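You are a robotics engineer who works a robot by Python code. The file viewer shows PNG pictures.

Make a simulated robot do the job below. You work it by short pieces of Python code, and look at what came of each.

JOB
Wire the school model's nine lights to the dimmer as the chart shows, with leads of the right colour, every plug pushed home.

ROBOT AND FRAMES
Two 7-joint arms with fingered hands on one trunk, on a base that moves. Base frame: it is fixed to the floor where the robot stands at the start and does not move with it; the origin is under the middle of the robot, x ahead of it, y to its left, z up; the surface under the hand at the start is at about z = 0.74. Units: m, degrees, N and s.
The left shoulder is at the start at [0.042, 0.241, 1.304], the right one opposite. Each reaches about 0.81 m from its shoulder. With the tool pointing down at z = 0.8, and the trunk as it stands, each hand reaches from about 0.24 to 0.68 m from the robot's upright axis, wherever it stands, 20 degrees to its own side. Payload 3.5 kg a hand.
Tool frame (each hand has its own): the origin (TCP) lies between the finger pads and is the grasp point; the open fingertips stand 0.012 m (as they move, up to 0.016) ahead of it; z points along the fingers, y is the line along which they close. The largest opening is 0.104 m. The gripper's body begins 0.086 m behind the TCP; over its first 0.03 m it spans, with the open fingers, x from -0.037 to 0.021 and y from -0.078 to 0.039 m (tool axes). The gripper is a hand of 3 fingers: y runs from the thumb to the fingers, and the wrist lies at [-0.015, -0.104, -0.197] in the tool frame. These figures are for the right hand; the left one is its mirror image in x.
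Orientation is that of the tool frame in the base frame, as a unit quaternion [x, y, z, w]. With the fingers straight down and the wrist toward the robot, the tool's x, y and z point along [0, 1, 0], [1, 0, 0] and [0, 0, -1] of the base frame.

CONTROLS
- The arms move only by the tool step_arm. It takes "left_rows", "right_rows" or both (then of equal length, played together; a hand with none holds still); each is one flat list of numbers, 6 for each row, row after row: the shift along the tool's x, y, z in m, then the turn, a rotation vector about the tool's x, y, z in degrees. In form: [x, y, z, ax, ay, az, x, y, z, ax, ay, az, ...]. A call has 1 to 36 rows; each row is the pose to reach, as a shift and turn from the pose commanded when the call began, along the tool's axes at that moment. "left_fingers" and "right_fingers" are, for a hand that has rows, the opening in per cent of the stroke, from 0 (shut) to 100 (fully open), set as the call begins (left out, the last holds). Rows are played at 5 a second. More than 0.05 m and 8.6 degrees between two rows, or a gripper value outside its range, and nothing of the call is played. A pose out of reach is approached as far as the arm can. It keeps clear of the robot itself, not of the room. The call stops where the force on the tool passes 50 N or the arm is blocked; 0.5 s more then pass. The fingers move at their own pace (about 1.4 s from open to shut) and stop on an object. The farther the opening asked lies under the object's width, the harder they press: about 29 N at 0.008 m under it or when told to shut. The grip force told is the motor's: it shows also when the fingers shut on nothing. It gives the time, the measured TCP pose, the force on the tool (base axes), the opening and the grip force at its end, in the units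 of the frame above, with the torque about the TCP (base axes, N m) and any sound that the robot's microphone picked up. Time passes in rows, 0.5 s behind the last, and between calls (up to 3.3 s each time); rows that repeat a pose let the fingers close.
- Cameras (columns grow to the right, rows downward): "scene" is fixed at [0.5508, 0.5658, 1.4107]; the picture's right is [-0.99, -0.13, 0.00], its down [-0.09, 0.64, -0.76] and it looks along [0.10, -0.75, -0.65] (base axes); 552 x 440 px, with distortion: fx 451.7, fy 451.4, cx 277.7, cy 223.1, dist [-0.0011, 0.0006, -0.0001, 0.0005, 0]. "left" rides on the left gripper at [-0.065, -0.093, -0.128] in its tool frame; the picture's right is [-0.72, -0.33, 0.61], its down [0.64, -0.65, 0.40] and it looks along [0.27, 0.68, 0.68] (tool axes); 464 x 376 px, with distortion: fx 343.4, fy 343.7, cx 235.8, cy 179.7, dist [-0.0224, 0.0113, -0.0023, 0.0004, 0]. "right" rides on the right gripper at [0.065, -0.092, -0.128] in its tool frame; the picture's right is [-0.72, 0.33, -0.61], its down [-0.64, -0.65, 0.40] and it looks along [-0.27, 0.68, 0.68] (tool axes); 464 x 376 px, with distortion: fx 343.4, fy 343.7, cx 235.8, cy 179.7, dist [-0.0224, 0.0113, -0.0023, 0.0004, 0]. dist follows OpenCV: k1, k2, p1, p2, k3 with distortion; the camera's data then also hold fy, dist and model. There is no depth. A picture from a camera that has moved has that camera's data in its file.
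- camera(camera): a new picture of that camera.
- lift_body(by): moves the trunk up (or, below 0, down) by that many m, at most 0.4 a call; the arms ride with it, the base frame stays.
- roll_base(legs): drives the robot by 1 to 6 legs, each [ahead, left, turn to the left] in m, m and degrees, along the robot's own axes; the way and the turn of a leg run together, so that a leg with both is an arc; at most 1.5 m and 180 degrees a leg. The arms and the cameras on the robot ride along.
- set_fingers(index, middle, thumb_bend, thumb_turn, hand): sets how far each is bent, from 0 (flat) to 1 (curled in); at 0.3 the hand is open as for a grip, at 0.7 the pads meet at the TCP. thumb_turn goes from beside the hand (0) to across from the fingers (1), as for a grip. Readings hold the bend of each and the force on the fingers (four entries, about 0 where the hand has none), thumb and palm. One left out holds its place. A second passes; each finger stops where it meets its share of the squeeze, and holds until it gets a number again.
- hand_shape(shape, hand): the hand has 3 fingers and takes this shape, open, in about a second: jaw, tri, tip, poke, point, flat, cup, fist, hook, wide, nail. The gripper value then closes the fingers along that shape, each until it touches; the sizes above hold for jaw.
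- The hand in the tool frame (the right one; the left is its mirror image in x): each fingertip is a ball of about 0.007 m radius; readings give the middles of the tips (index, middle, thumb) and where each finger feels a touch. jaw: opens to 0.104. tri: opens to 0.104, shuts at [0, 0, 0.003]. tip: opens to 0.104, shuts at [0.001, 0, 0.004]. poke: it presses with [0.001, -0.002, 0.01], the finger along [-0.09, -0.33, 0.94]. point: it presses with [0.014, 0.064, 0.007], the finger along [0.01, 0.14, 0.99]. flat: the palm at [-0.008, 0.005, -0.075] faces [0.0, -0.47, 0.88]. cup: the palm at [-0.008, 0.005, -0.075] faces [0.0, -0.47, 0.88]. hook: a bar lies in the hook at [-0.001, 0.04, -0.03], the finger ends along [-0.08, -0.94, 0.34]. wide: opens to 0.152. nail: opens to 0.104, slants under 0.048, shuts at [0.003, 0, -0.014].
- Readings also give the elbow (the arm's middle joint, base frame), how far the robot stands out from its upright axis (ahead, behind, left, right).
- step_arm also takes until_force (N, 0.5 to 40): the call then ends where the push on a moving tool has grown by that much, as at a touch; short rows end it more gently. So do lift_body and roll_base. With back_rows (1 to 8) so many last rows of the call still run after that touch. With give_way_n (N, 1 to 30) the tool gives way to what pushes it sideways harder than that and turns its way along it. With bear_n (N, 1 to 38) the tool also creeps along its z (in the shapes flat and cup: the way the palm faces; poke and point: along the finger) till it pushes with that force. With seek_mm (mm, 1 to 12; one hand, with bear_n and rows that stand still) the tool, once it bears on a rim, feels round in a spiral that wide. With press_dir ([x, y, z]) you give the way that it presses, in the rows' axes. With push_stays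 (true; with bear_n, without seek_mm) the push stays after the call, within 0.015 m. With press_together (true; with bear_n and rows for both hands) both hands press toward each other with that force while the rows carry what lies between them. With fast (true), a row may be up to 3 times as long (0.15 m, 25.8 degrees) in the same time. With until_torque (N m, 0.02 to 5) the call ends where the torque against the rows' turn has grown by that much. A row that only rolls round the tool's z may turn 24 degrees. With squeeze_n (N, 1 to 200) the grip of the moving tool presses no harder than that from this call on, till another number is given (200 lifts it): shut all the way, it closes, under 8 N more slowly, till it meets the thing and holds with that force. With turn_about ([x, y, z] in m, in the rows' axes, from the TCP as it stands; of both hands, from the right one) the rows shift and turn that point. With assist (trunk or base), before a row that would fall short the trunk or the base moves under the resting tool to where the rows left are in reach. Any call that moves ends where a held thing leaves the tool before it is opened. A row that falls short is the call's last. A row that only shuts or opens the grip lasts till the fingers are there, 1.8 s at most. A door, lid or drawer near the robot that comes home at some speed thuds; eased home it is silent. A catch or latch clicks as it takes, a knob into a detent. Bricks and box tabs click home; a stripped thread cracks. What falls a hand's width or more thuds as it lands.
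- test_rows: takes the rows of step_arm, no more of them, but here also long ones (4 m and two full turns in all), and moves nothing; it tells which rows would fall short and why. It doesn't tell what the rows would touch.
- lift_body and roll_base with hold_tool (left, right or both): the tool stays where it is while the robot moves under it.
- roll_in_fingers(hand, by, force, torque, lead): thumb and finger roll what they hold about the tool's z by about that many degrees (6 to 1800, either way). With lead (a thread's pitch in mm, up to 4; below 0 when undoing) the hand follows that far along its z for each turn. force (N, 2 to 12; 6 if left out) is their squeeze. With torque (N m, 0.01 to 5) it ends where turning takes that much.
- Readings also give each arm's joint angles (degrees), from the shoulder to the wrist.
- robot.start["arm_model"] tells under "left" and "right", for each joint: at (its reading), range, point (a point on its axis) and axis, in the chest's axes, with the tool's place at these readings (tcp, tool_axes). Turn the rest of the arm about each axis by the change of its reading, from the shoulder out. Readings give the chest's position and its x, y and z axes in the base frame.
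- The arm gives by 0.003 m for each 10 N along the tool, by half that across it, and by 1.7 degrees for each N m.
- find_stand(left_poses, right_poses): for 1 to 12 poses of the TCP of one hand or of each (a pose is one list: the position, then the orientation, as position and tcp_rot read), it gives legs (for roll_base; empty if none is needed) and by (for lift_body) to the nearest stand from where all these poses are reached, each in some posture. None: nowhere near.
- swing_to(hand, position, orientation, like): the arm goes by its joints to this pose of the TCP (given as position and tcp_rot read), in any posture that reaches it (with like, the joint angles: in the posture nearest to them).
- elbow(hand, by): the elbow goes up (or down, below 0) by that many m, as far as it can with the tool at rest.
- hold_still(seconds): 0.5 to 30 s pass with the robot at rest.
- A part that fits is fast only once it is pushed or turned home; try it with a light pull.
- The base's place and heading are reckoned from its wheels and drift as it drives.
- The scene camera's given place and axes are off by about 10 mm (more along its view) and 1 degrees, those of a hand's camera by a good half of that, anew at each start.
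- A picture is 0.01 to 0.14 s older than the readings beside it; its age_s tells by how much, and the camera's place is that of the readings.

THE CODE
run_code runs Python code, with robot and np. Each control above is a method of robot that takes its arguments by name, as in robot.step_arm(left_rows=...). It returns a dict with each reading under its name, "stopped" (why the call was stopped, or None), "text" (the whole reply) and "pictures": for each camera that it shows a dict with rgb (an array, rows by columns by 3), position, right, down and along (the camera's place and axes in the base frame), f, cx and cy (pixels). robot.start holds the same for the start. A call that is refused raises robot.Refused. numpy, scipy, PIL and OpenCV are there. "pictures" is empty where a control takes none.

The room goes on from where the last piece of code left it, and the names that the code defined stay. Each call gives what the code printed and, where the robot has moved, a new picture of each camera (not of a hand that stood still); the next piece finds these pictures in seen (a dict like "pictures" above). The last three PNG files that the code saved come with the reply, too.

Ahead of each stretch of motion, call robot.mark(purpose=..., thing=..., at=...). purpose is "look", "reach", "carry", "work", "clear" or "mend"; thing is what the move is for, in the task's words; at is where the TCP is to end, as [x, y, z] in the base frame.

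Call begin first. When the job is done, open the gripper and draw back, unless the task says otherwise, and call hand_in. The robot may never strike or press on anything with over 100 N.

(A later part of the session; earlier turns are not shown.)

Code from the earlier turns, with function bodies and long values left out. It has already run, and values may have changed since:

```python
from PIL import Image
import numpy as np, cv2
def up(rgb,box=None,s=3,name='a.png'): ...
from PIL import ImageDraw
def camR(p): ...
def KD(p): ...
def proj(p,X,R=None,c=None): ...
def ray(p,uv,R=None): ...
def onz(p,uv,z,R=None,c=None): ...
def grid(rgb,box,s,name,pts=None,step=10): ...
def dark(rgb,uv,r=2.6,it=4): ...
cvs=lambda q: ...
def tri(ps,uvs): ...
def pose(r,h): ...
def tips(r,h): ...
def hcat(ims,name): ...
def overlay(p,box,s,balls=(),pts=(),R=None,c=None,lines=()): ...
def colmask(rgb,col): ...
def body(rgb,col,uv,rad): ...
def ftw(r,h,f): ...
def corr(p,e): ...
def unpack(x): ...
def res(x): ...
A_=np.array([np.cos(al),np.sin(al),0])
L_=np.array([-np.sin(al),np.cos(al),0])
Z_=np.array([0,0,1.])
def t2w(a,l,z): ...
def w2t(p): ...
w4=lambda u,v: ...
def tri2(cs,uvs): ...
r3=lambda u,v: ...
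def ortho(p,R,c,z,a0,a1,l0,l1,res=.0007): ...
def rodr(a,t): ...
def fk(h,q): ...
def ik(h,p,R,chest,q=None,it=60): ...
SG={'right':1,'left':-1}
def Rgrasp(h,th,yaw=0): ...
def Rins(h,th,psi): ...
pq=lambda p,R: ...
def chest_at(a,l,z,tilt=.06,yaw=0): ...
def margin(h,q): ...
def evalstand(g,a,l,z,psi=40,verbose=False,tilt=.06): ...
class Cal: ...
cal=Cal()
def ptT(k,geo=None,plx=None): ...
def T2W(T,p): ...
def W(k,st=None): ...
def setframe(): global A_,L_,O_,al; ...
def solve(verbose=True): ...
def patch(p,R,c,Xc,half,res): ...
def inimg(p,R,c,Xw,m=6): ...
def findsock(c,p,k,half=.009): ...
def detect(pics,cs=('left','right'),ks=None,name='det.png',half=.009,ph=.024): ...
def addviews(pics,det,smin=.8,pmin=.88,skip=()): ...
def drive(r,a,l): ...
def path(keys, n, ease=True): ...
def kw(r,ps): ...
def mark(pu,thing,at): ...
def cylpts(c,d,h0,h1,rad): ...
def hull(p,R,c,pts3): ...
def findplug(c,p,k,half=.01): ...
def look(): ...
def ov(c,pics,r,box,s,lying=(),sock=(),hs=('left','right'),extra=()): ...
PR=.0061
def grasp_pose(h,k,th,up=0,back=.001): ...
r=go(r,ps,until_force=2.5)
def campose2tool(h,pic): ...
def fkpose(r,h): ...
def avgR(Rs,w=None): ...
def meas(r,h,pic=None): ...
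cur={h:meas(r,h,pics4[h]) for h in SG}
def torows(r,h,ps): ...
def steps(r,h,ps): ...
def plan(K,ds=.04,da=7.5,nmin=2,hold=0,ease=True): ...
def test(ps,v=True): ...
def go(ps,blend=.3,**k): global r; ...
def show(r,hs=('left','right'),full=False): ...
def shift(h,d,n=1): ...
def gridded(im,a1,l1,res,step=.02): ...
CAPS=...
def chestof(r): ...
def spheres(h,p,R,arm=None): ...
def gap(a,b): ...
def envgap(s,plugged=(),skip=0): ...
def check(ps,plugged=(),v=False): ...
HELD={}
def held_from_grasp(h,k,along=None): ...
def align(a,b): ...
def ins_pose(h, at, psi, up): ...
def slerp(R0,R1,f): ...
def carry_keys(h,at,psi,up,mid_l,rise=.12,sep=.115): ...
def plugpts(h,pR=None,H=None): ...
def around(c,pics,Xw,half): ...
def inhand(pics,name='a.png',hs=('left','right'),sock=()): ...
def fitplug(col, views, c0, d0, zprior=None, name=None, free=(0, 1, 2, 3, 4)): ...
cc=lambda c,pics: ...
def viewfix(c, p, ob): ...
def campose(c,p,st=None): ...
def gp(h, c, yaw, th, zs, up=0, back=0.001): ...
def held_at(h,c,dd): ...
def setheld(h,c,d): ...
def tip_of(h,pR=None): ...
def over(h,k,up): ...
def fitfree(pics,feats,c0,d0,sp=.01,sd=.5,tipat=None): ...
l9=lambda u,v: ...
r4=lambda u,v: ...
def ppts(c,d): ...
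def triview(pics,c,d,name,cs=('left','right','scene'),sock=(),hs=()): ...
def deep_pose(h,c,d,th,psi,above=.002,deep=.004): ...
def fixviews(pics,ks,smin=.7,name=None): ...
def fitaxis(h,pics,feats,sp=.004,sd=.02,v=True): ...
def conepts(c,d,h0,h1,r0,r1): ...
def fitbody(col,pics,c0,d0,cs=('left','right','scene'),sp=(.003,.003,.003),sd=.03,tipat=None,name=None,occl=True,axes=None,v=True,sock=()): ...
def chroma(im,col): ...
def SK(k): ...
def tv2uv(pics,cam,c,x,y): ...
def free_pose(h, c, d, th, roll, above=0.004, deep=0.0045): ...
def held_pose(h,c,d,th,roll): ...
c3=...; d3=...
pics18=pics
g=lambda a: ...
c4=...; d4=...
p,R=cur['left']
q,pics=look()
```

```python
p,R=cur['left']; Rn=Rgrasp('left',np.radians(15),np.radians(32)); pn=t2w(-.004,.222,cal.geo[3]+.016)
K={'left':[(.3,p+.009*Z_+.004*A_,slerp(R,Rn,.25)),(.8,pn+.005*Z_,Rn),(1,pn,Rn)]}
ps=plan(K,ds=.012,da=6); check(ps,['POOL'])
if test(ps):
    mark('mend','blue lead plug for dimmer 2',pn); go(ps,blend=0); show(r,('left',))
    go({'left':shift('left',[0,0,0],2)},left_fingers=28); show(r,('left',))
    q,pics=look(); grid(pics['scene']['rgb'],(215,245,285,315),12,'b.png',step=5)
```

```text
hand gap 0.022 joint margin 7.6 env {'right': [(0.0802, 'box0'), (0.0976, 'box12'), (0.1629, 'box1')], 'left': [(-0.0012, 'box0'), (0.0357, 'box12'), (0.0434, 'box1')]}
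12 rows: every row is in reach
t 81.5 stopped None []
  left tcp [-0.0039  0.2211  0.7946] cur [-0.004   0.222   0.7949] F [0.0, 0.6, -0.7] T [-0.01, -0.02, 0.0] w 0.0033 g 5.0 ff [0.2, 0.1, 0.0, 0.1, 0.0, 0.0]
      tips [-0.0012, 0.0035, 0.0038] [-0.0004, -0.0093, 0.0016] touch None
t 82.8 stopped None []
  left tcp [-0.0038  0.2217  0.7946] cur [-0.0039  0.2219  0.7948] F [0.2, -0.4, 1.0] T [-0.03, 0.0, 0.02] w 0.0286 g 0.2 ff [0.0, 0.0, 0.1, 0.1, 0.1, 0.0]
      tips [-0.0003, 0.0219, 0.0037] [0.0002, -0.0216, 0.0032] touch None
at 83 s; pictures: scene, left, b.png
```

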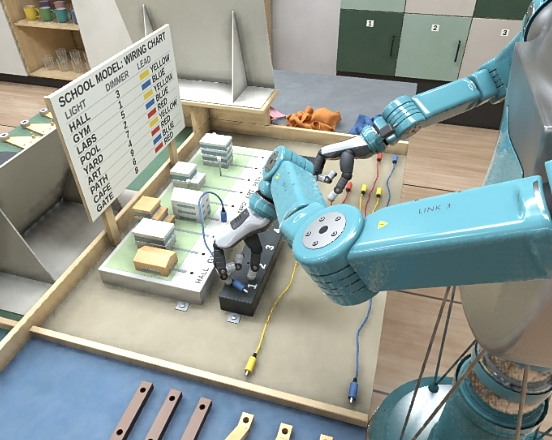

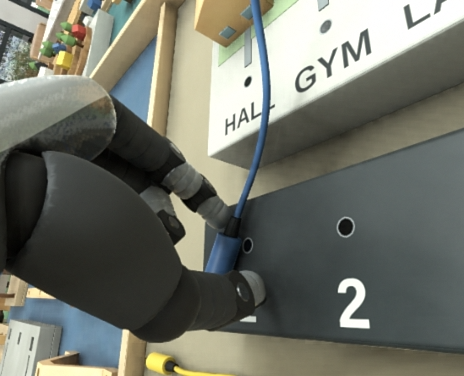

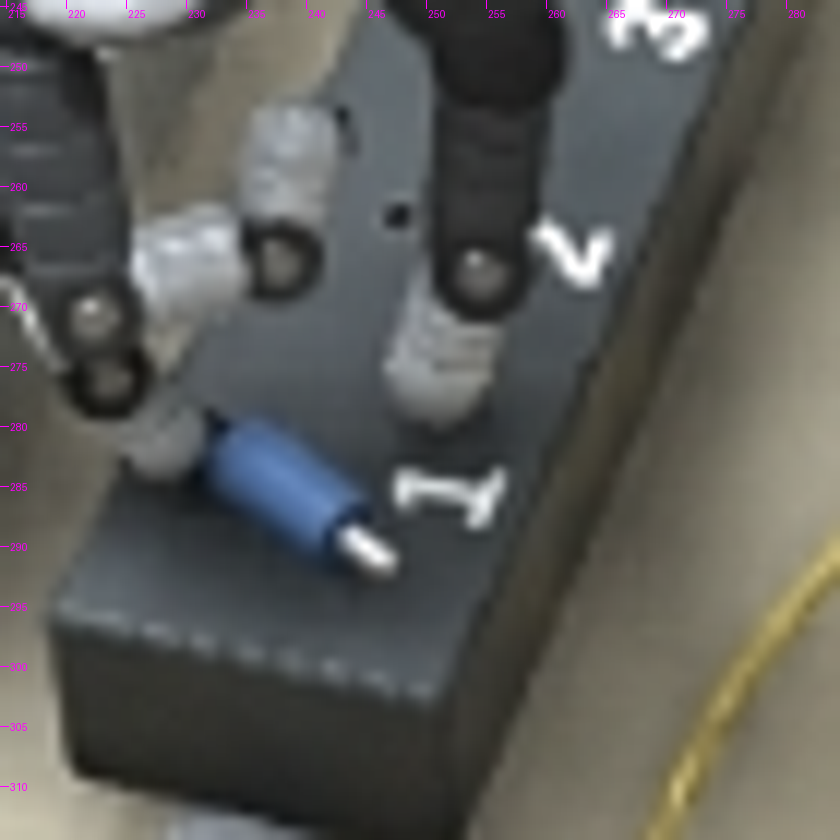

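```python
pics20=pics; fixviews(pics20,['LABS','GYM','HALL','D2','D3','D4','YARD'],.6)
c0=onz(pics20['scene'],(238,285.3),.785,*campose('scene',pics20['scene']))[0]
cB,dB=fitfree(pics20,[('scene',.013,(243,289.3),.5),('scene',.0205,(246.5,291.3),.5),('scene',-.013,(234,282),.7),('left',-.013,(230.5,236.5),.7),('left',-.0235,(236.5,218.5),.7)],c0,(-A_*.79+L_*.62))
triview(pics20,cB,dB,'a.png',hs=('left',),cs=('left','scene'))
yawB=np.arctan2(-dB@A_,dB@L_); print(np.degrees(yawB))
for y_ in(np.degrees(yawB),np.degrees(yawB)-12,np.degrees(yawB)-22):
    for t_ in(22,30):
        pR=gp('left',cB,np.radians(y_),np.radians(t_),cal.geo[3]); q,e,pts=ik('left',*pR,chestof(r),np.radians(r['left_joint angles']),it=120)
        print(round(y_),t_,round(e,4),np.degrees(q).round(),'wrist',w2t(pts[5]).round(2),envgap(spheres('left',*pR),['POOL']),round(gap(spheres('left',*pR,pts),spheres('right',*cur['right'])),3))
print(r['left_joint angles'])
```

```text
left ['GYM', 'HALL'] [ 0.7325  0.9175 -1.8491]
right ['LABS', 'GYM', 'HALL', 'D2', 'D3', 'D4', 'YARD'] [-0.6659 -0.5994 -0.1828]
res [ 1.   0.1 -0.6  0.3  0.6  0.4 -0.8  1.   0.7 -1.4 -0.2  0.1  0.1 -0.1  0.3] 
c [-0.0074  0.237   0.7856] d [-0.8748  0.4839  0.0235] tilt 91.3 tip [-0.0266  0.2476  0.7861]
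61.05229776798915
61 22 0.0574 [ 71. -23. -79.   5.  30. -93.  94.] wrist [0.01 0.16 0.97] [(0.001, 'box0'), (0.039, 'box12'), (0.0455, 'box1')] 0.137
61 30 0.0574 [ 71. -23. -81.   7.  31. -99.  90.] wrist [0.01 0.16 0.98] [(0.0011, 'box0'), (0.0391, 'box12'), (0.0409, 'box1')] 0.133
49 22 0.0 [  70.  -14.  -90.   36.   36. -100.   96.] wrist [-0.03  0.12  0.98] [(0.001, 'box0'), (0.039, 'box12'), (0.0432, 'box1')] 0.129
49 30 0.0645 [ 70. -23. -81.   7.  25. -94.  83.] wrist [0.   0.16 0.96] [(0.0011, 'box0'), (0.0391, 'box12'), (0.0392, 'box1')] 0.118
39 22 0.0 [  71.   -8.  -94.   49.   36. -100.   95.] wrist [-0.05  0.12  0.98] [(0.001, 'box0'), (0.039, 'box12'), (0.0421, 'box1')] 0.111
39 30 0.0 [ 68. -20. -84.  25.  24. -98.  81.] wrist [-0.03  0.1   0.97] [(0.0011, 'box0'), (0.0387, 'box1'), (0.0391, 'box12')] 0.106
[64.9, -1.4, -84.0, 64.2, 22.5, -100.1, 92.3]
at 83 s; pictures: a.png
```

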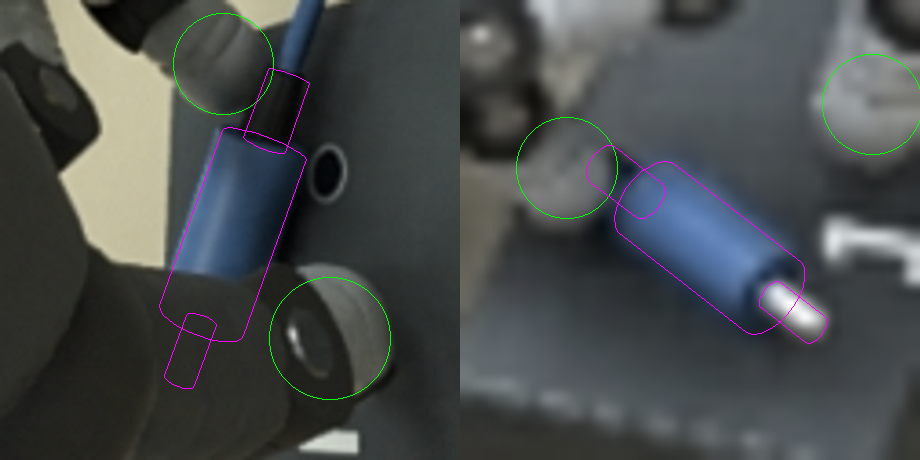

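```python
TH1=np.radians(24); yaw1=np.radians(44)
p,R=cur['left']; pn,Rn=gp('left',cB,yaw1,TH1,cal.geo[3],.022)
ps=plan({'left':[(.45,p+.018*Z_,slerp(R,Rn,.1)),(1,pn,Rn)]},ds=.012,da=6); check(ps,['POOL'])
if test(ps):
    mark('mend','blue lead plug for dimmer 2',pn); go(ps); r=robot.hand_shape(shape='nail',hand='left'); show(r,('left',),True)
    q,pics=look(); grid(pics['scene']['rgb'],(215,245,285,315),12,'b.png',step=5)
```

```text
hand gap 0.106 joint margin 11.2 env {'right': [(0.0802, 'box0'), (0.0976, 'box12'), (0.1629, 'box1')], 'left': [(0.0123, 'box0'), (0.0481, 'box1'), (0.0503, 'box12')]}
5 rows: every row is in reach
t 85.2 stopped None []
  left tcp [-0.0063  0.236   0.813 ] cur [-0.006   0.2353  0.8134] F [0.0, 0.5, 0.5] T [0.0, 0.03, -0.03] w 0.0901 g 0.2 ff [0.1, 0.1, 0.0, 0.1, 0.1, 0.0]
      tips [-0.0001, 0.058, 0.0021] [0.0003, -0.0591, 0.0013] touch None
      q [69.3, -10.9, -84.4, 44.7, 29.1, -106.0, 91.4] elbow [-0.201  0.325  1.068]
at 85 s; pictures: scene, left, b.png
```

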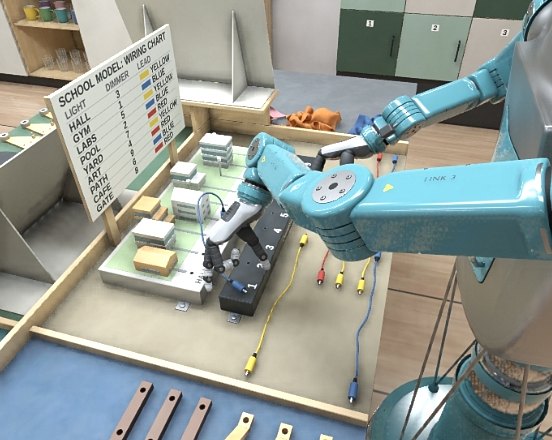

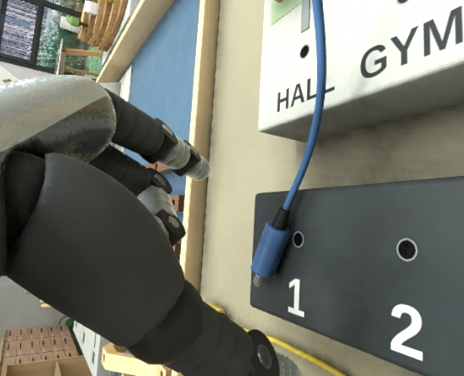

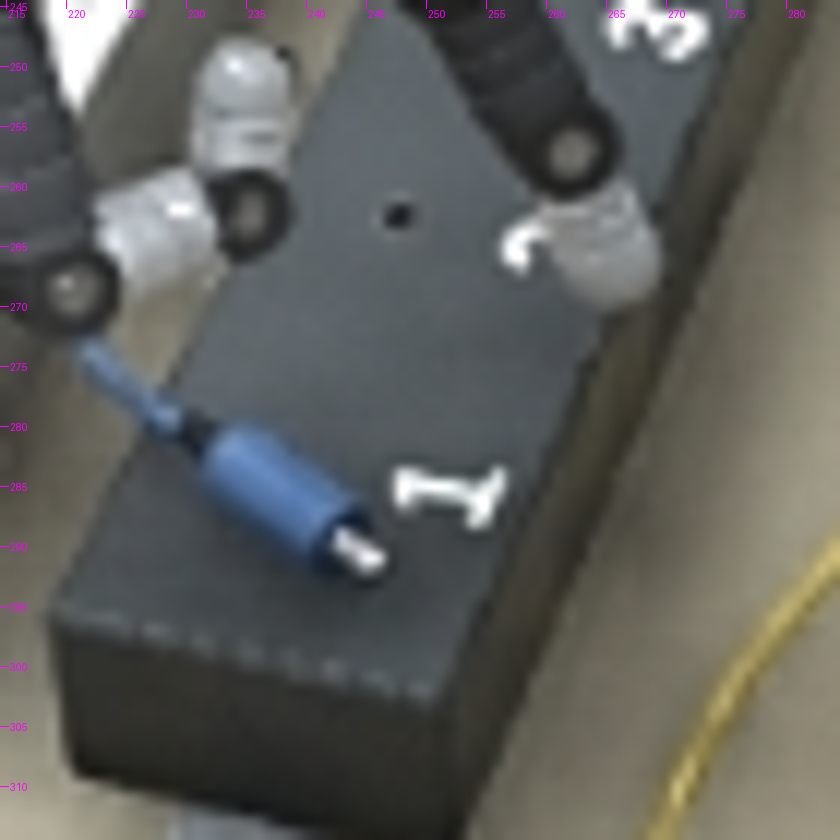

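```python
pics21=pics; fixviews(pics21,['LABS','GYM','HALL','D1','D2','D3','D4','YARD'],.6)
cB,dB=fitfree(pics21,[('scene',.013,(242.2,289.5),.5),('scene',.0205,(245.5,291.2),.5),('scene',-.0235,(229.5,280),.7),('left',-.013,(276.5,229),1),('left',-.0235,(285,209),1),('left',.0205,(258,282),1)],cB,dB)
cB,dB=fitbody('B',pics21,cB,dB,cs=('left','scene'),sp=(.001,.001,.0005),sd=.03,name='a.png')
pn,Rn=gp('left',cB,yaw1,TH1,cal.geo[3],.009)
ps=plan({'left':[(.4,*cur['left']),(1,pn,Rn)]},ds=.005,nmin=6)
go(ps,left_fingers=26); show(r,('left',)); print(r['left_bend'],r['left_fingertips'])
q,pics=look(); grid(pics['scene']['rgb'],(215,245,285,315),12,'b.png',step=5); up(pics['left']['rgb'],(160,160,320,320),6,'c.png')
```

```text
left ['HALL'] [ 0.0767 -0.2071 -0.1315]
right ['LABS', 'GYM', 'HALL', 'D2', 'D3', 'D4', 'YARD'] [-0.6602 -0.6483 -0.1478]
res [ 1.9  0.3  0.7  1.3  1.3 -1.   1.  -1.7 -0.5 -0.3 -1.   0.1  0.1  0.1  0.   0.1  0. ] 
c [-0.0069  0.2377  0.7858] d [-0.8779  0.4786 -0.0172] tilt 89.0 tip [-0.0262  0.2482  0.7854]
fit ['left', 'scene'] shift [ 0.7 -0.2  0. ] c [-0.0061  0.2376  0.7858] d [-0.887  0.462  0.003] tip [-0.0257  0.2478  0.7858]
t 90.2 stopped None []
  left tcp [-0.0054  0.2355  0.8014] cur [-0.0047  0.2358  0.8009] F [0.1, 1.6, -0.5] T [0.02, 0.01, -0.02] w 0.0264 g 0.1 ff [0.0, 0.0, 0.0, 0.0, 0.0, 0.1]
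      tips [-0.002, 0.0209, -0.0141] [-0.003, -0.0209, -0.0148] touch None
[0.71, 0.93, 0.5, 1.0] [[-0.002, 0.0209, -0.0141], [0.0089, -0.0044, -0.047], [-0.003, -0.0209, -0.0148]]
at 90 s; pictures: scene, left, a.png, b.png, c.png
```

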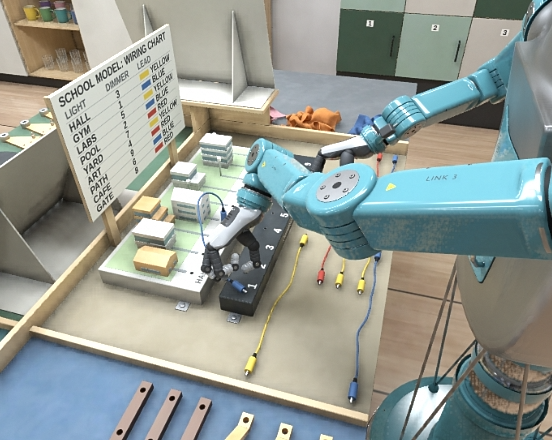

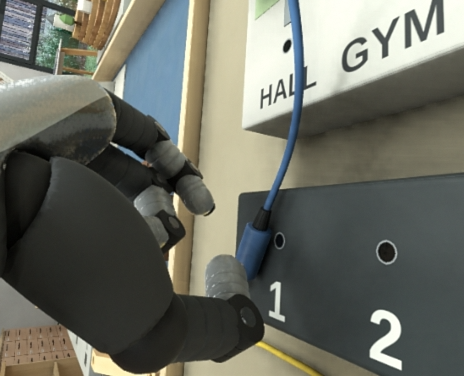

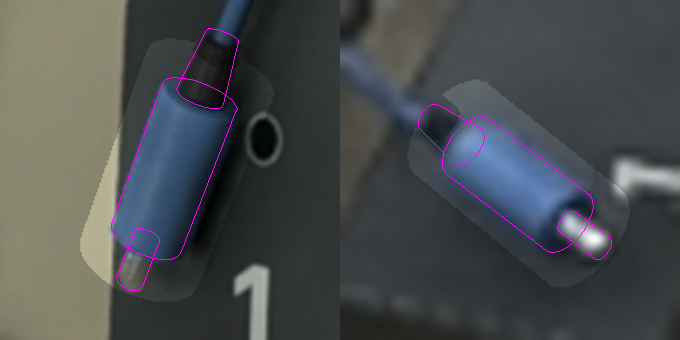

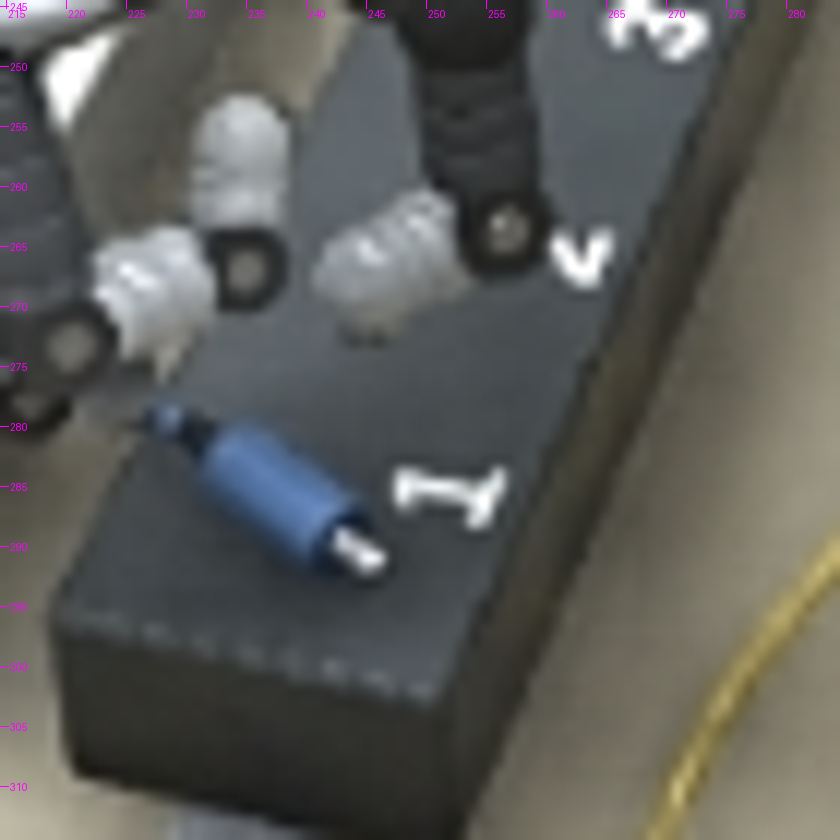

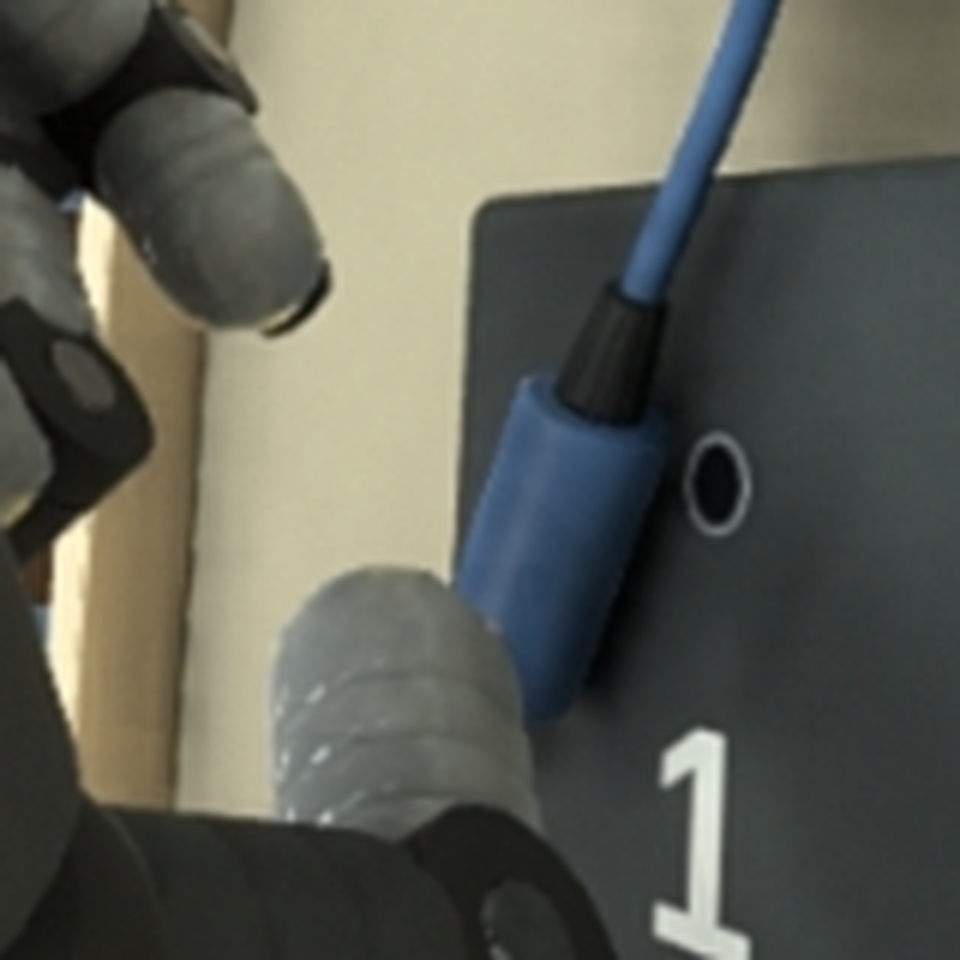

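```python
def NP(h): return np.array([.0027*SG[h],0,-.0143])
def gpn(h,c,yaw,th,zs,up=0,back=.001):
    R=Rgrasp(h,th,yaw); dd=rodr(Z_,yaw)@(-SG[h]*L_); q=np.array(c)-dd*back; q[2]=zs+.0095+up
    return q-R@NP(h),R
ps=plan({'left':[(.45,*gpn('left',cB,yaw1,TH1,cal.geo[3],.010)),(1,*gpn('left',cB,yaw1,TH1,cal.geo[3],-.004))]},ds=.005,ease=False)
if test(ps):
    go(ps,blend=0,until_force=3); show(r,('left',)); print('pad height',tips(r,'left')[:,2]-cal.geo[3])
    q,pics=look(); grid(pics['scene']['rgb'],(215,245,285,315),12,'b.png',step=5); up(pics['left']['rgb'],(140,160,300,320),6,'c.png')
```

```text
10 rows: every row is in reach
t 92.8 stopped stopped in row 10 (left hand): the force on the tool changed by as much as was asked; the commanded pose now lies on the row's line, as far along as the tool got []
  left tcp [-0.0116  0.2431  0.7767] cur [-0.0113  0.2429  0.7767] F [0.1, 0.7, 2.2] T [-0.01, 0.01, 0.0] w 0.0272 g 0.2 ff [1.0, 0.0, 0.0, 0.1, 0.1, 0.1]
      tips [-0.002, 0.0209, -0.0141] [-0.002, -0.0226, -0.0155] touch [[-0.0056, 0.0168, -0.006], None, None]
pad height [0.01   0.0444 0.0111]
at 93 s; pictures: scene, left, b.png, c.png
```

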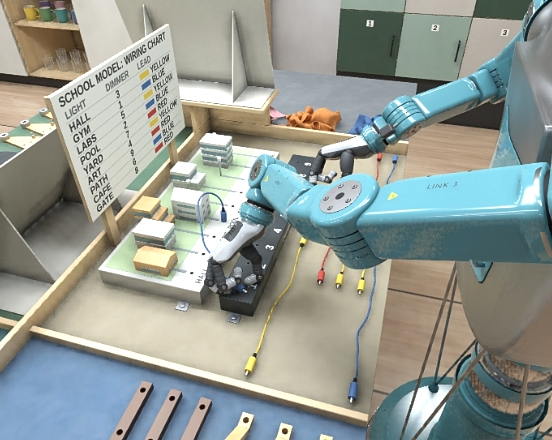

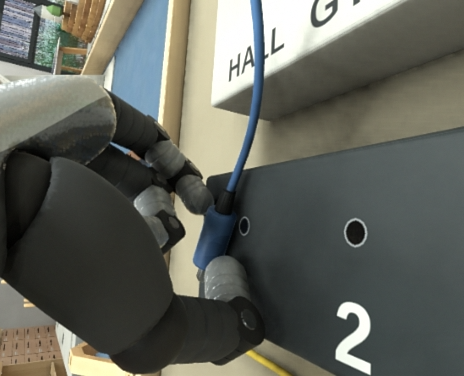

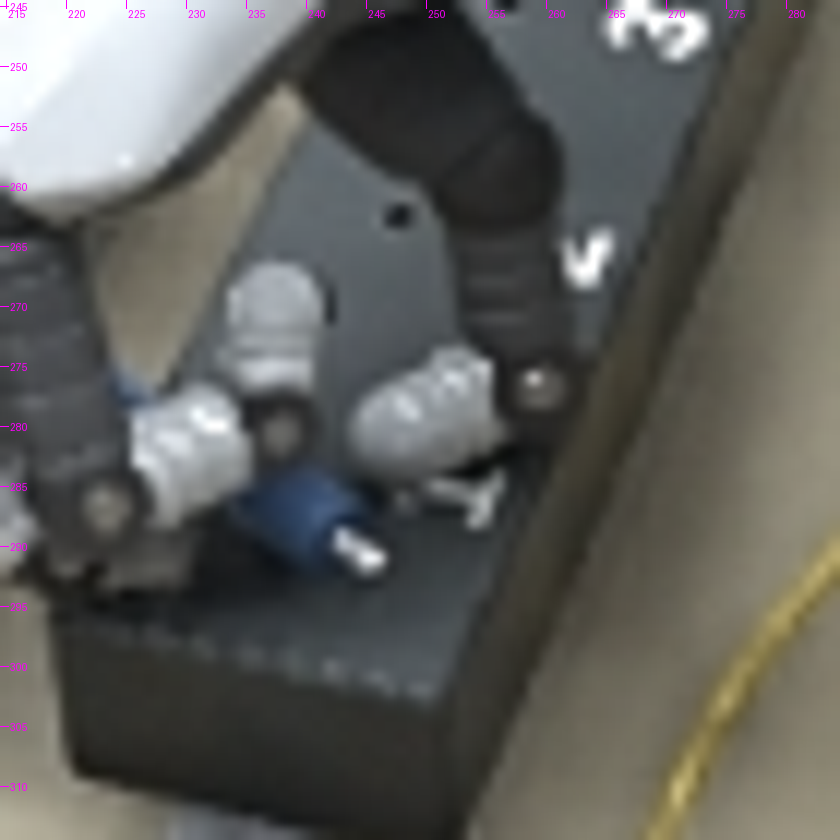

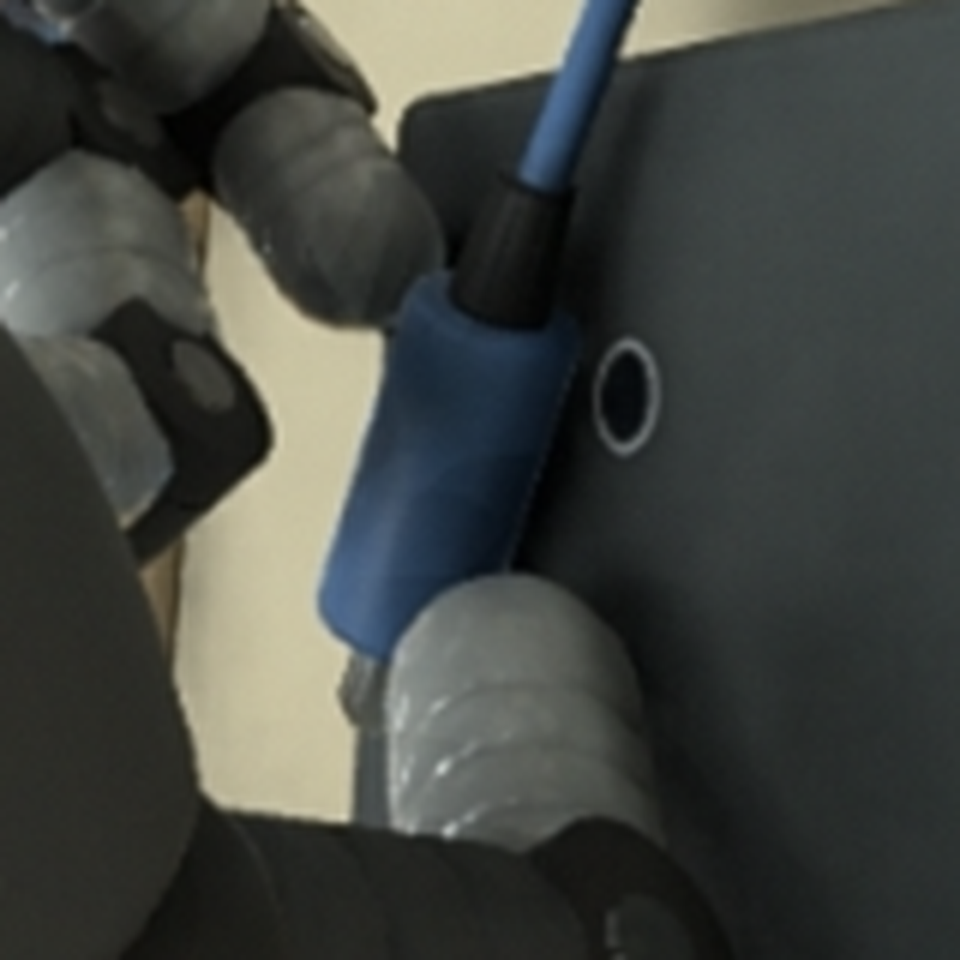

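```python
R=cur['left'][1]
go({'left':shift('left',[0,0,0],3)},left_fingers=0,squeeze_n=10,bear_n=3,press_dir=[float(v) for v in R.T@(-Z_)]); show(r,('left',)); print('pad height',tips(r,'left')[:,2]-cal.geo[3])
q,pics=look(); grid(pics['scene']['rgb'],(215,245,285,315),12,'b.png',step=5); up(pics['left']['rgb'],(140,160,300,320),6,'c.png')
```

```text
t 95.3 stopped None []
  left tcp [-0.0116  0.2421  0.7761] cur [-0.0116  0.2421  0.7761] F [-0.9, 0.4, 4.6] T [0.0, 0.0, -0.01] w 0.0086 g 9.7 ff [9.8, 0.0, 0.0, 0.0, 10.5, 0.0]
      tips [-0.004, 0.0103, -0.0137] [-0.0024, -0.0132, -0.0144] touch [[-0.0025, 0.0054, -0.012], None, [-0.0017, -0.0086, -0.0116]]
pad height [0.0084 0.0544 0.0096]
at 95 s; pictures: scene, left, b.png, c.png
```

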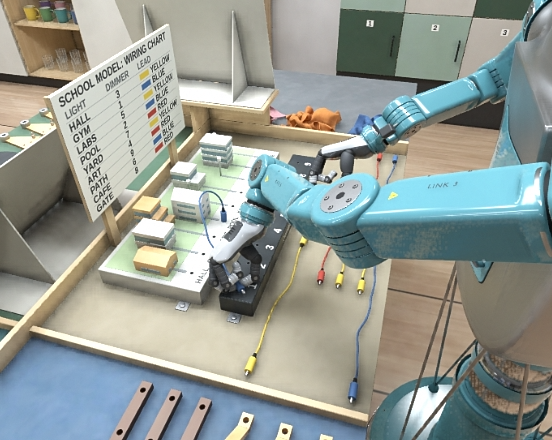

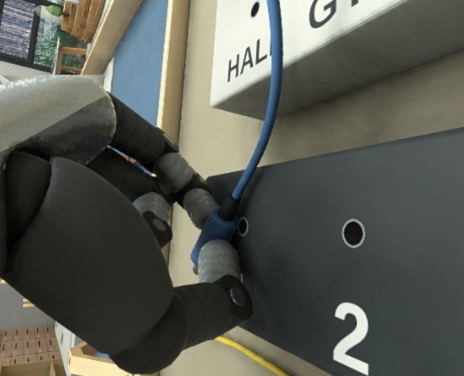

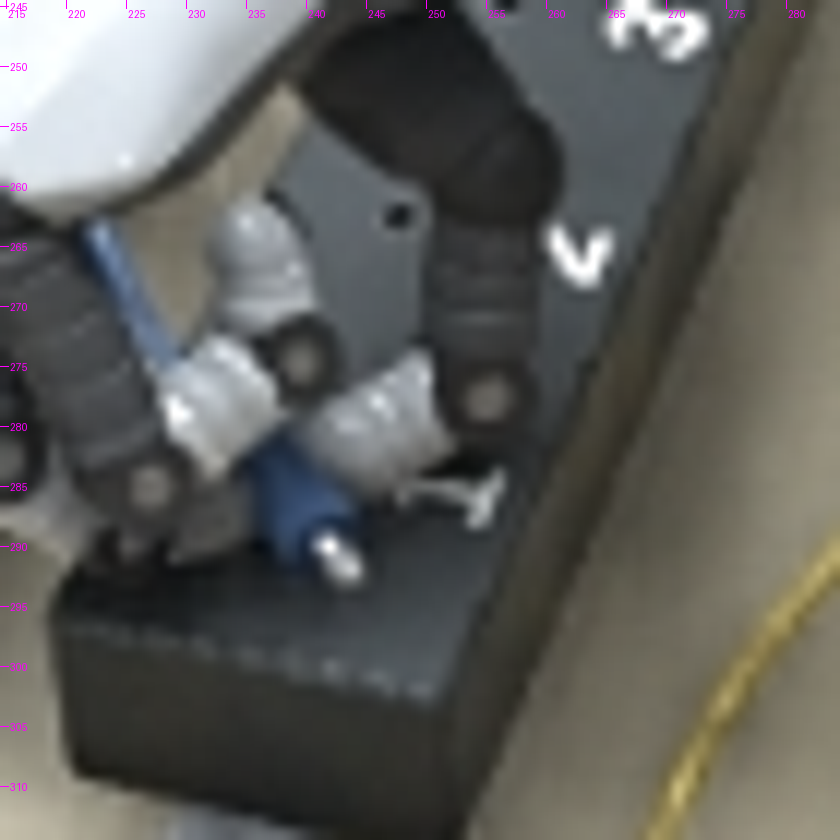

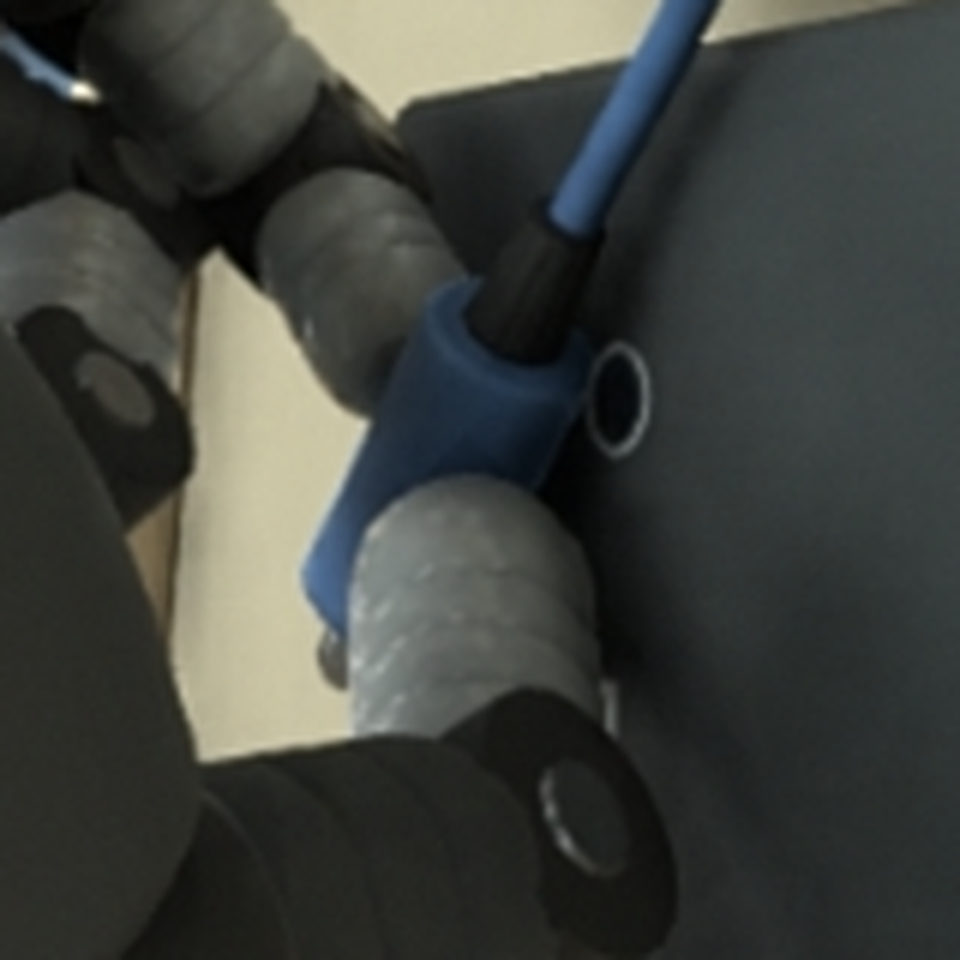

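```python
CAPS_TIP=CAPS.copy()
CAPS_NAIL=np.array([[.003,.011,-.014,.004,.028,-.02,.0075],[.004,.028,-.02,.006,.044,-.04,.008],[.006,.044,-.04,.012,.03,-.075,.009],
[-.014,.028,-.075,-.012,.026,-.033,.0085],[-.012,.026,-.033,-.01,0,-.04,.008],[-.01,0,-.04,-.009,-.003,-.058,.007],
[.002,-.013,-.0145,.002,-.032,-.023,.008],[.002,-.032,-.023,.002,-.04,-.045,.010],[.002,-.04,-.045,.005,-.04,-.085,.015]]+CAPS[9:].tolist())
def capsof(h):
    nail=r[h+'_shape']=='nail'; return (CAPS_NAIL if nail else CAPS_TIP).copy()
def spheres(h,p,R,arm=None,n=5,bent=False):
    C=capsof(h)
    if bent:
        tp=np.array(r[h+'_fingertips']); di=tp[0,1]-.011; dt=tp[2,1]+.0125
        C[0,1]+=di; C[0,4]+=di*.85; C[1,1]+=di*.85; C[1,4]+=di*.5; C[2,1]+=di*.5; C[6,1]+=dt; C[6,4]+=dt*.85; C[7,1]+=dt*.85; C[7,4]+=dt*.4; C[8,1]+=dt*.4
    s=np.concatenate([np.c_[np.linspace(c[:3],c[3:6],n),np.full(n,c[6])] for c in C]); s[:,0]*=SG[h]; s[:,:3]=s[:,:3]@R.T+p
    if arm is not None: s=np.r_[s,np.c_[np.linspace(arm[5],arm[3],8),np.full(8,.042)]]
    return s
pics22=pics; fixviews(pics22,['LABS','GYM','HALL','D2','D3','D4','YARD'],.6)
l6=lambda x,y:(140+x/6-.5,160+y/6-.5)
p,R=cur['left']; d0=rodr(Z_,yaw1)@L_
c,d=fitfree(pics22,[('left',-.013,l6(512,330),.5),('left',-.0235,l6(575,220),.5),('left',.0205,l6(343,655),1),('scene',.013,(241,290),.6),('scene',.0205,(243.3,291.8),.6)],cB,d0,sp=.003,sd=.1)
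HELD['left']=dict(c=R.T@(c-p),d=R.T@d,th=TH1); print(HELD['left'])
pL,RL=ins_pose('left',W('D2'),45,.008)
K={'left':[(.18,p+.02*Z_,slerp(R,RL,.06)),(.65,(p+pL)/2+.045*Z_-.01*A_,slerp(R,RL,.75)),(.85,pL+.02*Z_,RL),(1,pL,RL)]}
ps=plan(K,ds=.025,da=8); check(ps,['POOL'])
if test(ps):
    mark('carry','blue lead plug to dimmer 2',pL); go(ps); show(r,('left',),True)
    q,pics=look(); fixviews(pics,['LABS','GYM','HALL','D3','D4','YARD','D1'],.6); p,R=cur['left']; triview(pics,p+R@HELD['left']['c'],R@HELD['left']['d'],'a.png',sock=['D2'])
```

```text
left ['HALL'] [ 0.3543 -1.0652 -0.8431]
right ['LABS', 'GYM', 'HALL', 'D2', 'D3', 'D4', 'YARD'] [-0.608  -0.8015 -0.2586]
res [ 0.3  0.9 -0.2 -0.7 -0.3 -0.6  0.5 -0.5 -0.1  0.7  0.1 -0.3 -0.  -0.3  0.7] 
c [-0.0056  0.2367  0.7858] d [-0.7431  0.6688  0.0208] tilt 91.2 tip [-0.0219  0.2514  0.7862]
{'c': array([-0.0035,  0.0006, -0.0121]), 'd': array([ 0.9203, -0.0698,  0.3848]), 'th': np.float64(0.4188790204786391)}
hand gap 0.117 joint margin 12.0 env {'right': [(0.0802, 'box0'), (0.0976, 'box12'), (0.1629, 'box1')], 'left': [(0.0052, 'box0'), (0.0352, 'box1'), (0.0432, 'box12')]}
22 rows: every row is in reach
t 100.2 stopped None []
  left tcp [0.0063 0.1608 0.7987] cur [0.0067 0.161  0.8003] F [0.7, 0.0, 1.1] T [0.03, 0.01, 0.01] w 0.0077 g 4.7 ff [4.2, 0.0, 0.0, 0.0, 4.2, 0.0]
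      tips [-0.0034, 0.0099, -0.014] [-0.0032, -0.0133, -0.0147] touch [[-0.0049, 0.0049, -0.0127], None, [-0.0018, -0.0081, -0.0135]]
      q [32.0, 13.1, -72.7, 82.0, -50.5, -58.6, 166.3] elbow [-0.33   0.449  0.936]
left ['LABS', 'GYM', 'HALL'] [-0.0258  0.2199 -0.3044]
right ['LABS', 'GYM', 'HALL', 'D3', 'D4', 'YARD'] [-0.611  -0.7877 -0.0954]
at 100 s; pictures: scene, left, a.png
```

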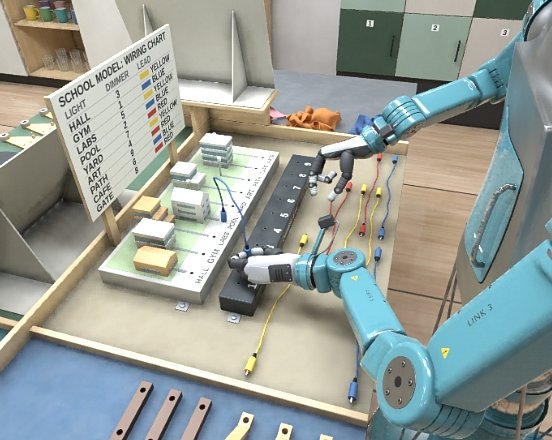

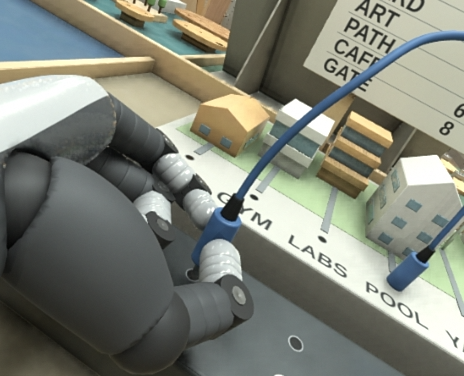

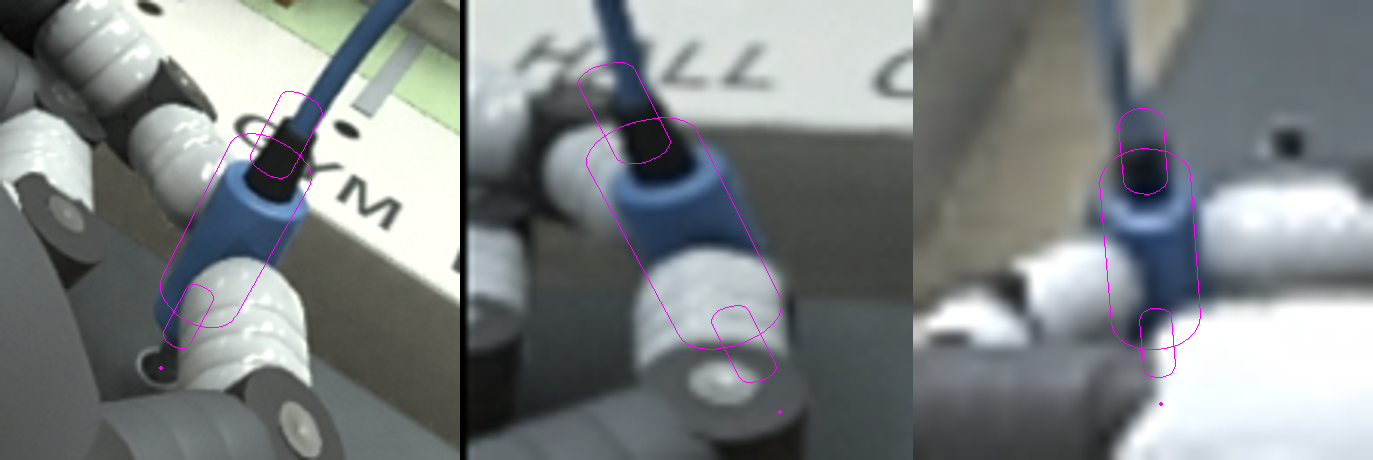

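```python
pics23=pics
import inspect
def fitbody(col,pics,c0,d0,cs=('left','right','scene'),sp=(.003,.003,.003),sd=.03,tipat=None,name=None,v=True,sock=(),hs=('left','right')):
    data=[]; sph=np.concatenate([spheres(h,*cur[h],n=12,bent=True) for h in hs])
    for cam in cs:
        p=pics[cam]; R,cc_=campose(cam,p)
        if not inimg(p,R,cc_,c0,8): continue
        dist=np.linalg.norm(c0-cc_); u,v_=proj(p,c0,R,cc_)[0]; hw=int(.03*p['f']/dist)+2; s=max(2,int(round(90/hw)))
        lo=np.array([int(u)-hw,int(v_)-hw]); rgb=np.asarray(p['rgb']).astype(np.uint8); pad=cv2.copyMakeBorder(rgb,100,100,100,100,cv2.BORDER_CONSTANT,value=(128,128,128))
        im=cv2.resize(pad[100+lo[1]:100+lo[1]+2*hw,100+lo[0]:100+lo[0]+2*hw],None,fx=s,fy=s,interpolation=cv2.INTER_CUBIC)
        def fill(pts,lo=lo,s=s,p=p,R=R,cc_=cc_,sh=im.shape[:2]):
            T=np.zeros(sh,np.uint8); cv2.fillConvexPoly(T,(((hull(p,R,cc_,pts)-lo+.5)*s-.5)*64).round().astype(np.int32),255,cv2.LINE_8,6); return T.astype(np.float32)/255
        occ=np.zeros(im.shape[:2],np.uint8)
        for q_ in sph:
            z=(q_[:3]-cc_)@R[:,2]
            if z>.035 and np.linalg.norm(q_[:3]-cc_)<dist-.001 and z/np.linalg.norm(q_[:3]-cc_)>.6:
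                x=(proj(p,q_[:3],R,cc_)[0]-lo+.5)*s; cv2.circle(occ,(int(x[0]),int(x[1])),int((q_[3]+.001)*p['f']/z*s),1,-1)
        ch=chroma(im,col); B=fill(cylpts(c0,d0,-.013,.013,PR)); roi=fill(cylpts(c0,d0,-.0195,.018,PR+.0045))>.5
        lead=fill(cylpts(c0,d0,-.045,-.0195,.004))>.5
        w=(roi&(occ==0)&~lead).astype(np.float32)
        inside=ch[(B>.5)&(w>0)]; outside=ch[(B<.5)&(w>0)]
        if len(inside)<.2*B.sum() or len(outside)<20: continue
        hi,lo_=np.percentile(inside,70),np.percentile(outside,40)
        if hi-lo_<.04: continue
        m=np.clip((ch-lo_)/(hi-lo_),0,1); m=np.clip((m-.22)/.5,0,1)
        data.append(dict(cam=cam,fill=fill,m=cv2.GaussianBlur(m,(0,0),s*.7),w=w,s=s,im=im,lo=lo,cc=cc_,p=p,R=R))
    e1=np.cross(d0,[.9,.3,.1]); e1/=np.linalg.norm(e1); e2=np.cross(d0,e1)
    def cd(x): d=d0+x[3]*.04*e1+x[4]*.04*e2; return c0+x[:3]*.001,d/np.linalg.norm(d)
    def f(x):
        c,d=cd(x); o=[]
        for D in data:
            T=D['fill'](cylpts(c,d,-.013,.013,PR))
            if (D['cc']-c0)@d0<0: T=T*(1-D['fill'](conepts(c,d,-.013,-.0235,.0036,.0026)))
            T=cv2.GaussianBlur(T,(0,0),D['s']*1.0); k=max(1,D['s']//2); o.append(((T-D['m'])*D['w'])[::k,::k].ravel()*k/D['s']*(.7 if D['cam']=='scene' else .9))
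        o+=[x[:3]*.001/np.array(sp),x[3:]*.04/sd]
        if tipat is not None: o.append((c+.02*d-tipat)[:2]/.0007)
        return np.concatenate(o)
    x=np.zeros(5)
    for it in range(15):
        f0=f(x); J=np.array([(f(x+e*.3)-f(x-e*.3))/.6 for e in np.eye(5)]).T; dx=-np.linalg.solve(J.T@J+1e-3*np.eye(5),J.T@f0); x+=np.clip(dx,-1.5,1.5)
        if np.abs(dx).max()<.03: break
    c,d=cd(x)
    if v: print('fit',[D['cam'] for D in data],'shift',x[:3].round(1),'c',w2t(c),'d',np.array([d@A_,d@L_,d[2]]).round(3),'tip',w2t(c+.022*d))
    ims=[]
    for D in data:
        k=400/D['im'].shape[0]; I=Image.fromarray((D['im']*(.8+.2*D['w'][...,None])).astype(np.uint8)).resize((400,400),Image.BICUBIC); dr=ImageDraw.Draw(I)
        for q_ in (cylpts(c,d,-.013,.013,PR),cylpts(c,d,-.013,-.013,PR),cylpts(c,d,.013,.022,.0022),conepts(c,d,-.013,-.0235,.0036,.0026)): dr.polygon([tuple(x) for x in (hull(D['p'],D['R'],D['cc'],q_)-D['lo']+.5)*D['s']*k],outline=(255,0,255))
        for sk in sock:
            x_=(proj(D['p'],W(sk),D['R'],D['cc'])[0]-D['lo']+.5)*D['s']*k; dr.ellipse([x_[0]-2,x_[1]-2,x_[0]+2,x_[1]+2],fill=(0,255,0))
        ims.append(I)
    if name and ims: hcat(ims,name)
    fitbody.ims=ims
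    return c,d
p,R=cur['left']; c,d=fitbody('B',pics23,p+R@HELD['left']['c'],R@HELD['left']['d'],sd=.06,v=False); c,d=fitbody('B',pics23,c,d,sd=.06,name='a.png',sock=['D2']); print(ptT('D2'),R.T@(c-p),R.T@d)
cc_=p+R@HELD['left']['c']
c1,d1=fitfree(pics23,[('left',-.013,tv2uv(pics23,'left',cc_,266,190),.5),('left',-.0235,tv2uv(pics23,'left',cc_,298,124),.6),('right',-.013,tv2uv(pics23,'right',cc_,657-460,178),.6),('right',-.0235,tv2uv(pics23,'right',cc_,632-460,106),.6),('scene',-.013,tv2uv(pics23,'scene',cc_,1147-913,205),.6)],c,d)
```

```text
fit ['left', 'right', 'scene'] shift [-0.5 -0.1 -0.2] c [-0.002   0.1665  0.805 ] d [-0.206 -0.014 -0.979] tip [-0.0065  0.1662  0.7835]
[0.     0.1679 0.7789] [-0.0006 -0.0019 -0.0112] [ 0.9424 -0.2237  0.2486]
res [-0.7 -0.1 -0.1  0.9  1.3 -0.  -0.8 -2.   0.8 -1.1 -0.1 -0.  -0.   0.1 -0.1] 
c [-0.0028  0.1663  0.8047] d [-0.1493 -0.0367 -0.9881] tilt 8.8 tip [-0.0061  0.1655  0.7829]
at 100 s; pictures: a.png
```

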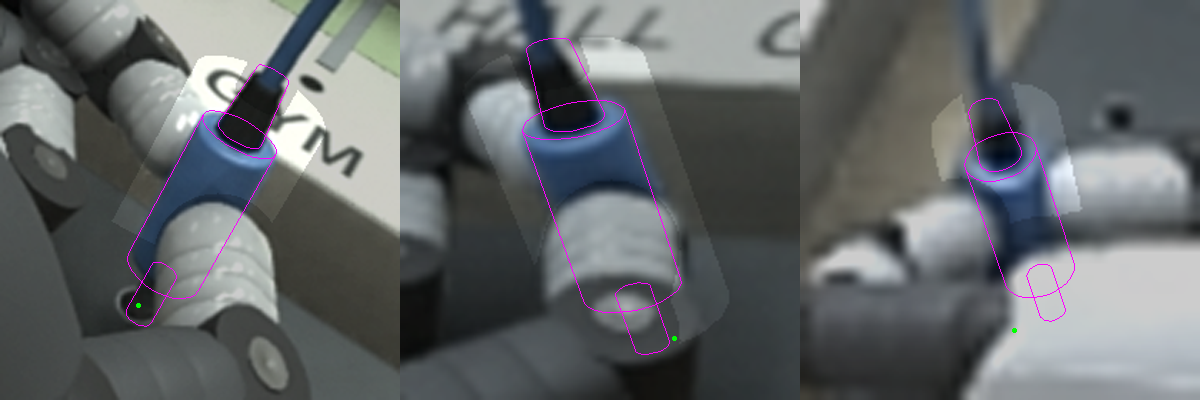

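```python
grid(g(pics23['left']['rgb']),(175,190,255,295),11,'a.png',step=5)
grid(pics23['scene']['rgb'],(228,236,268,276),20,'b.png',step=5)
b=around('right',pics23,c,28); grid(g(pics23['right']['rgb']),(max(0,b[0]),b[1],b[2],b[3]),15,'c.png',step=5)
```

```text
at 100 s; pictures: a.png, b.png, c.png
```

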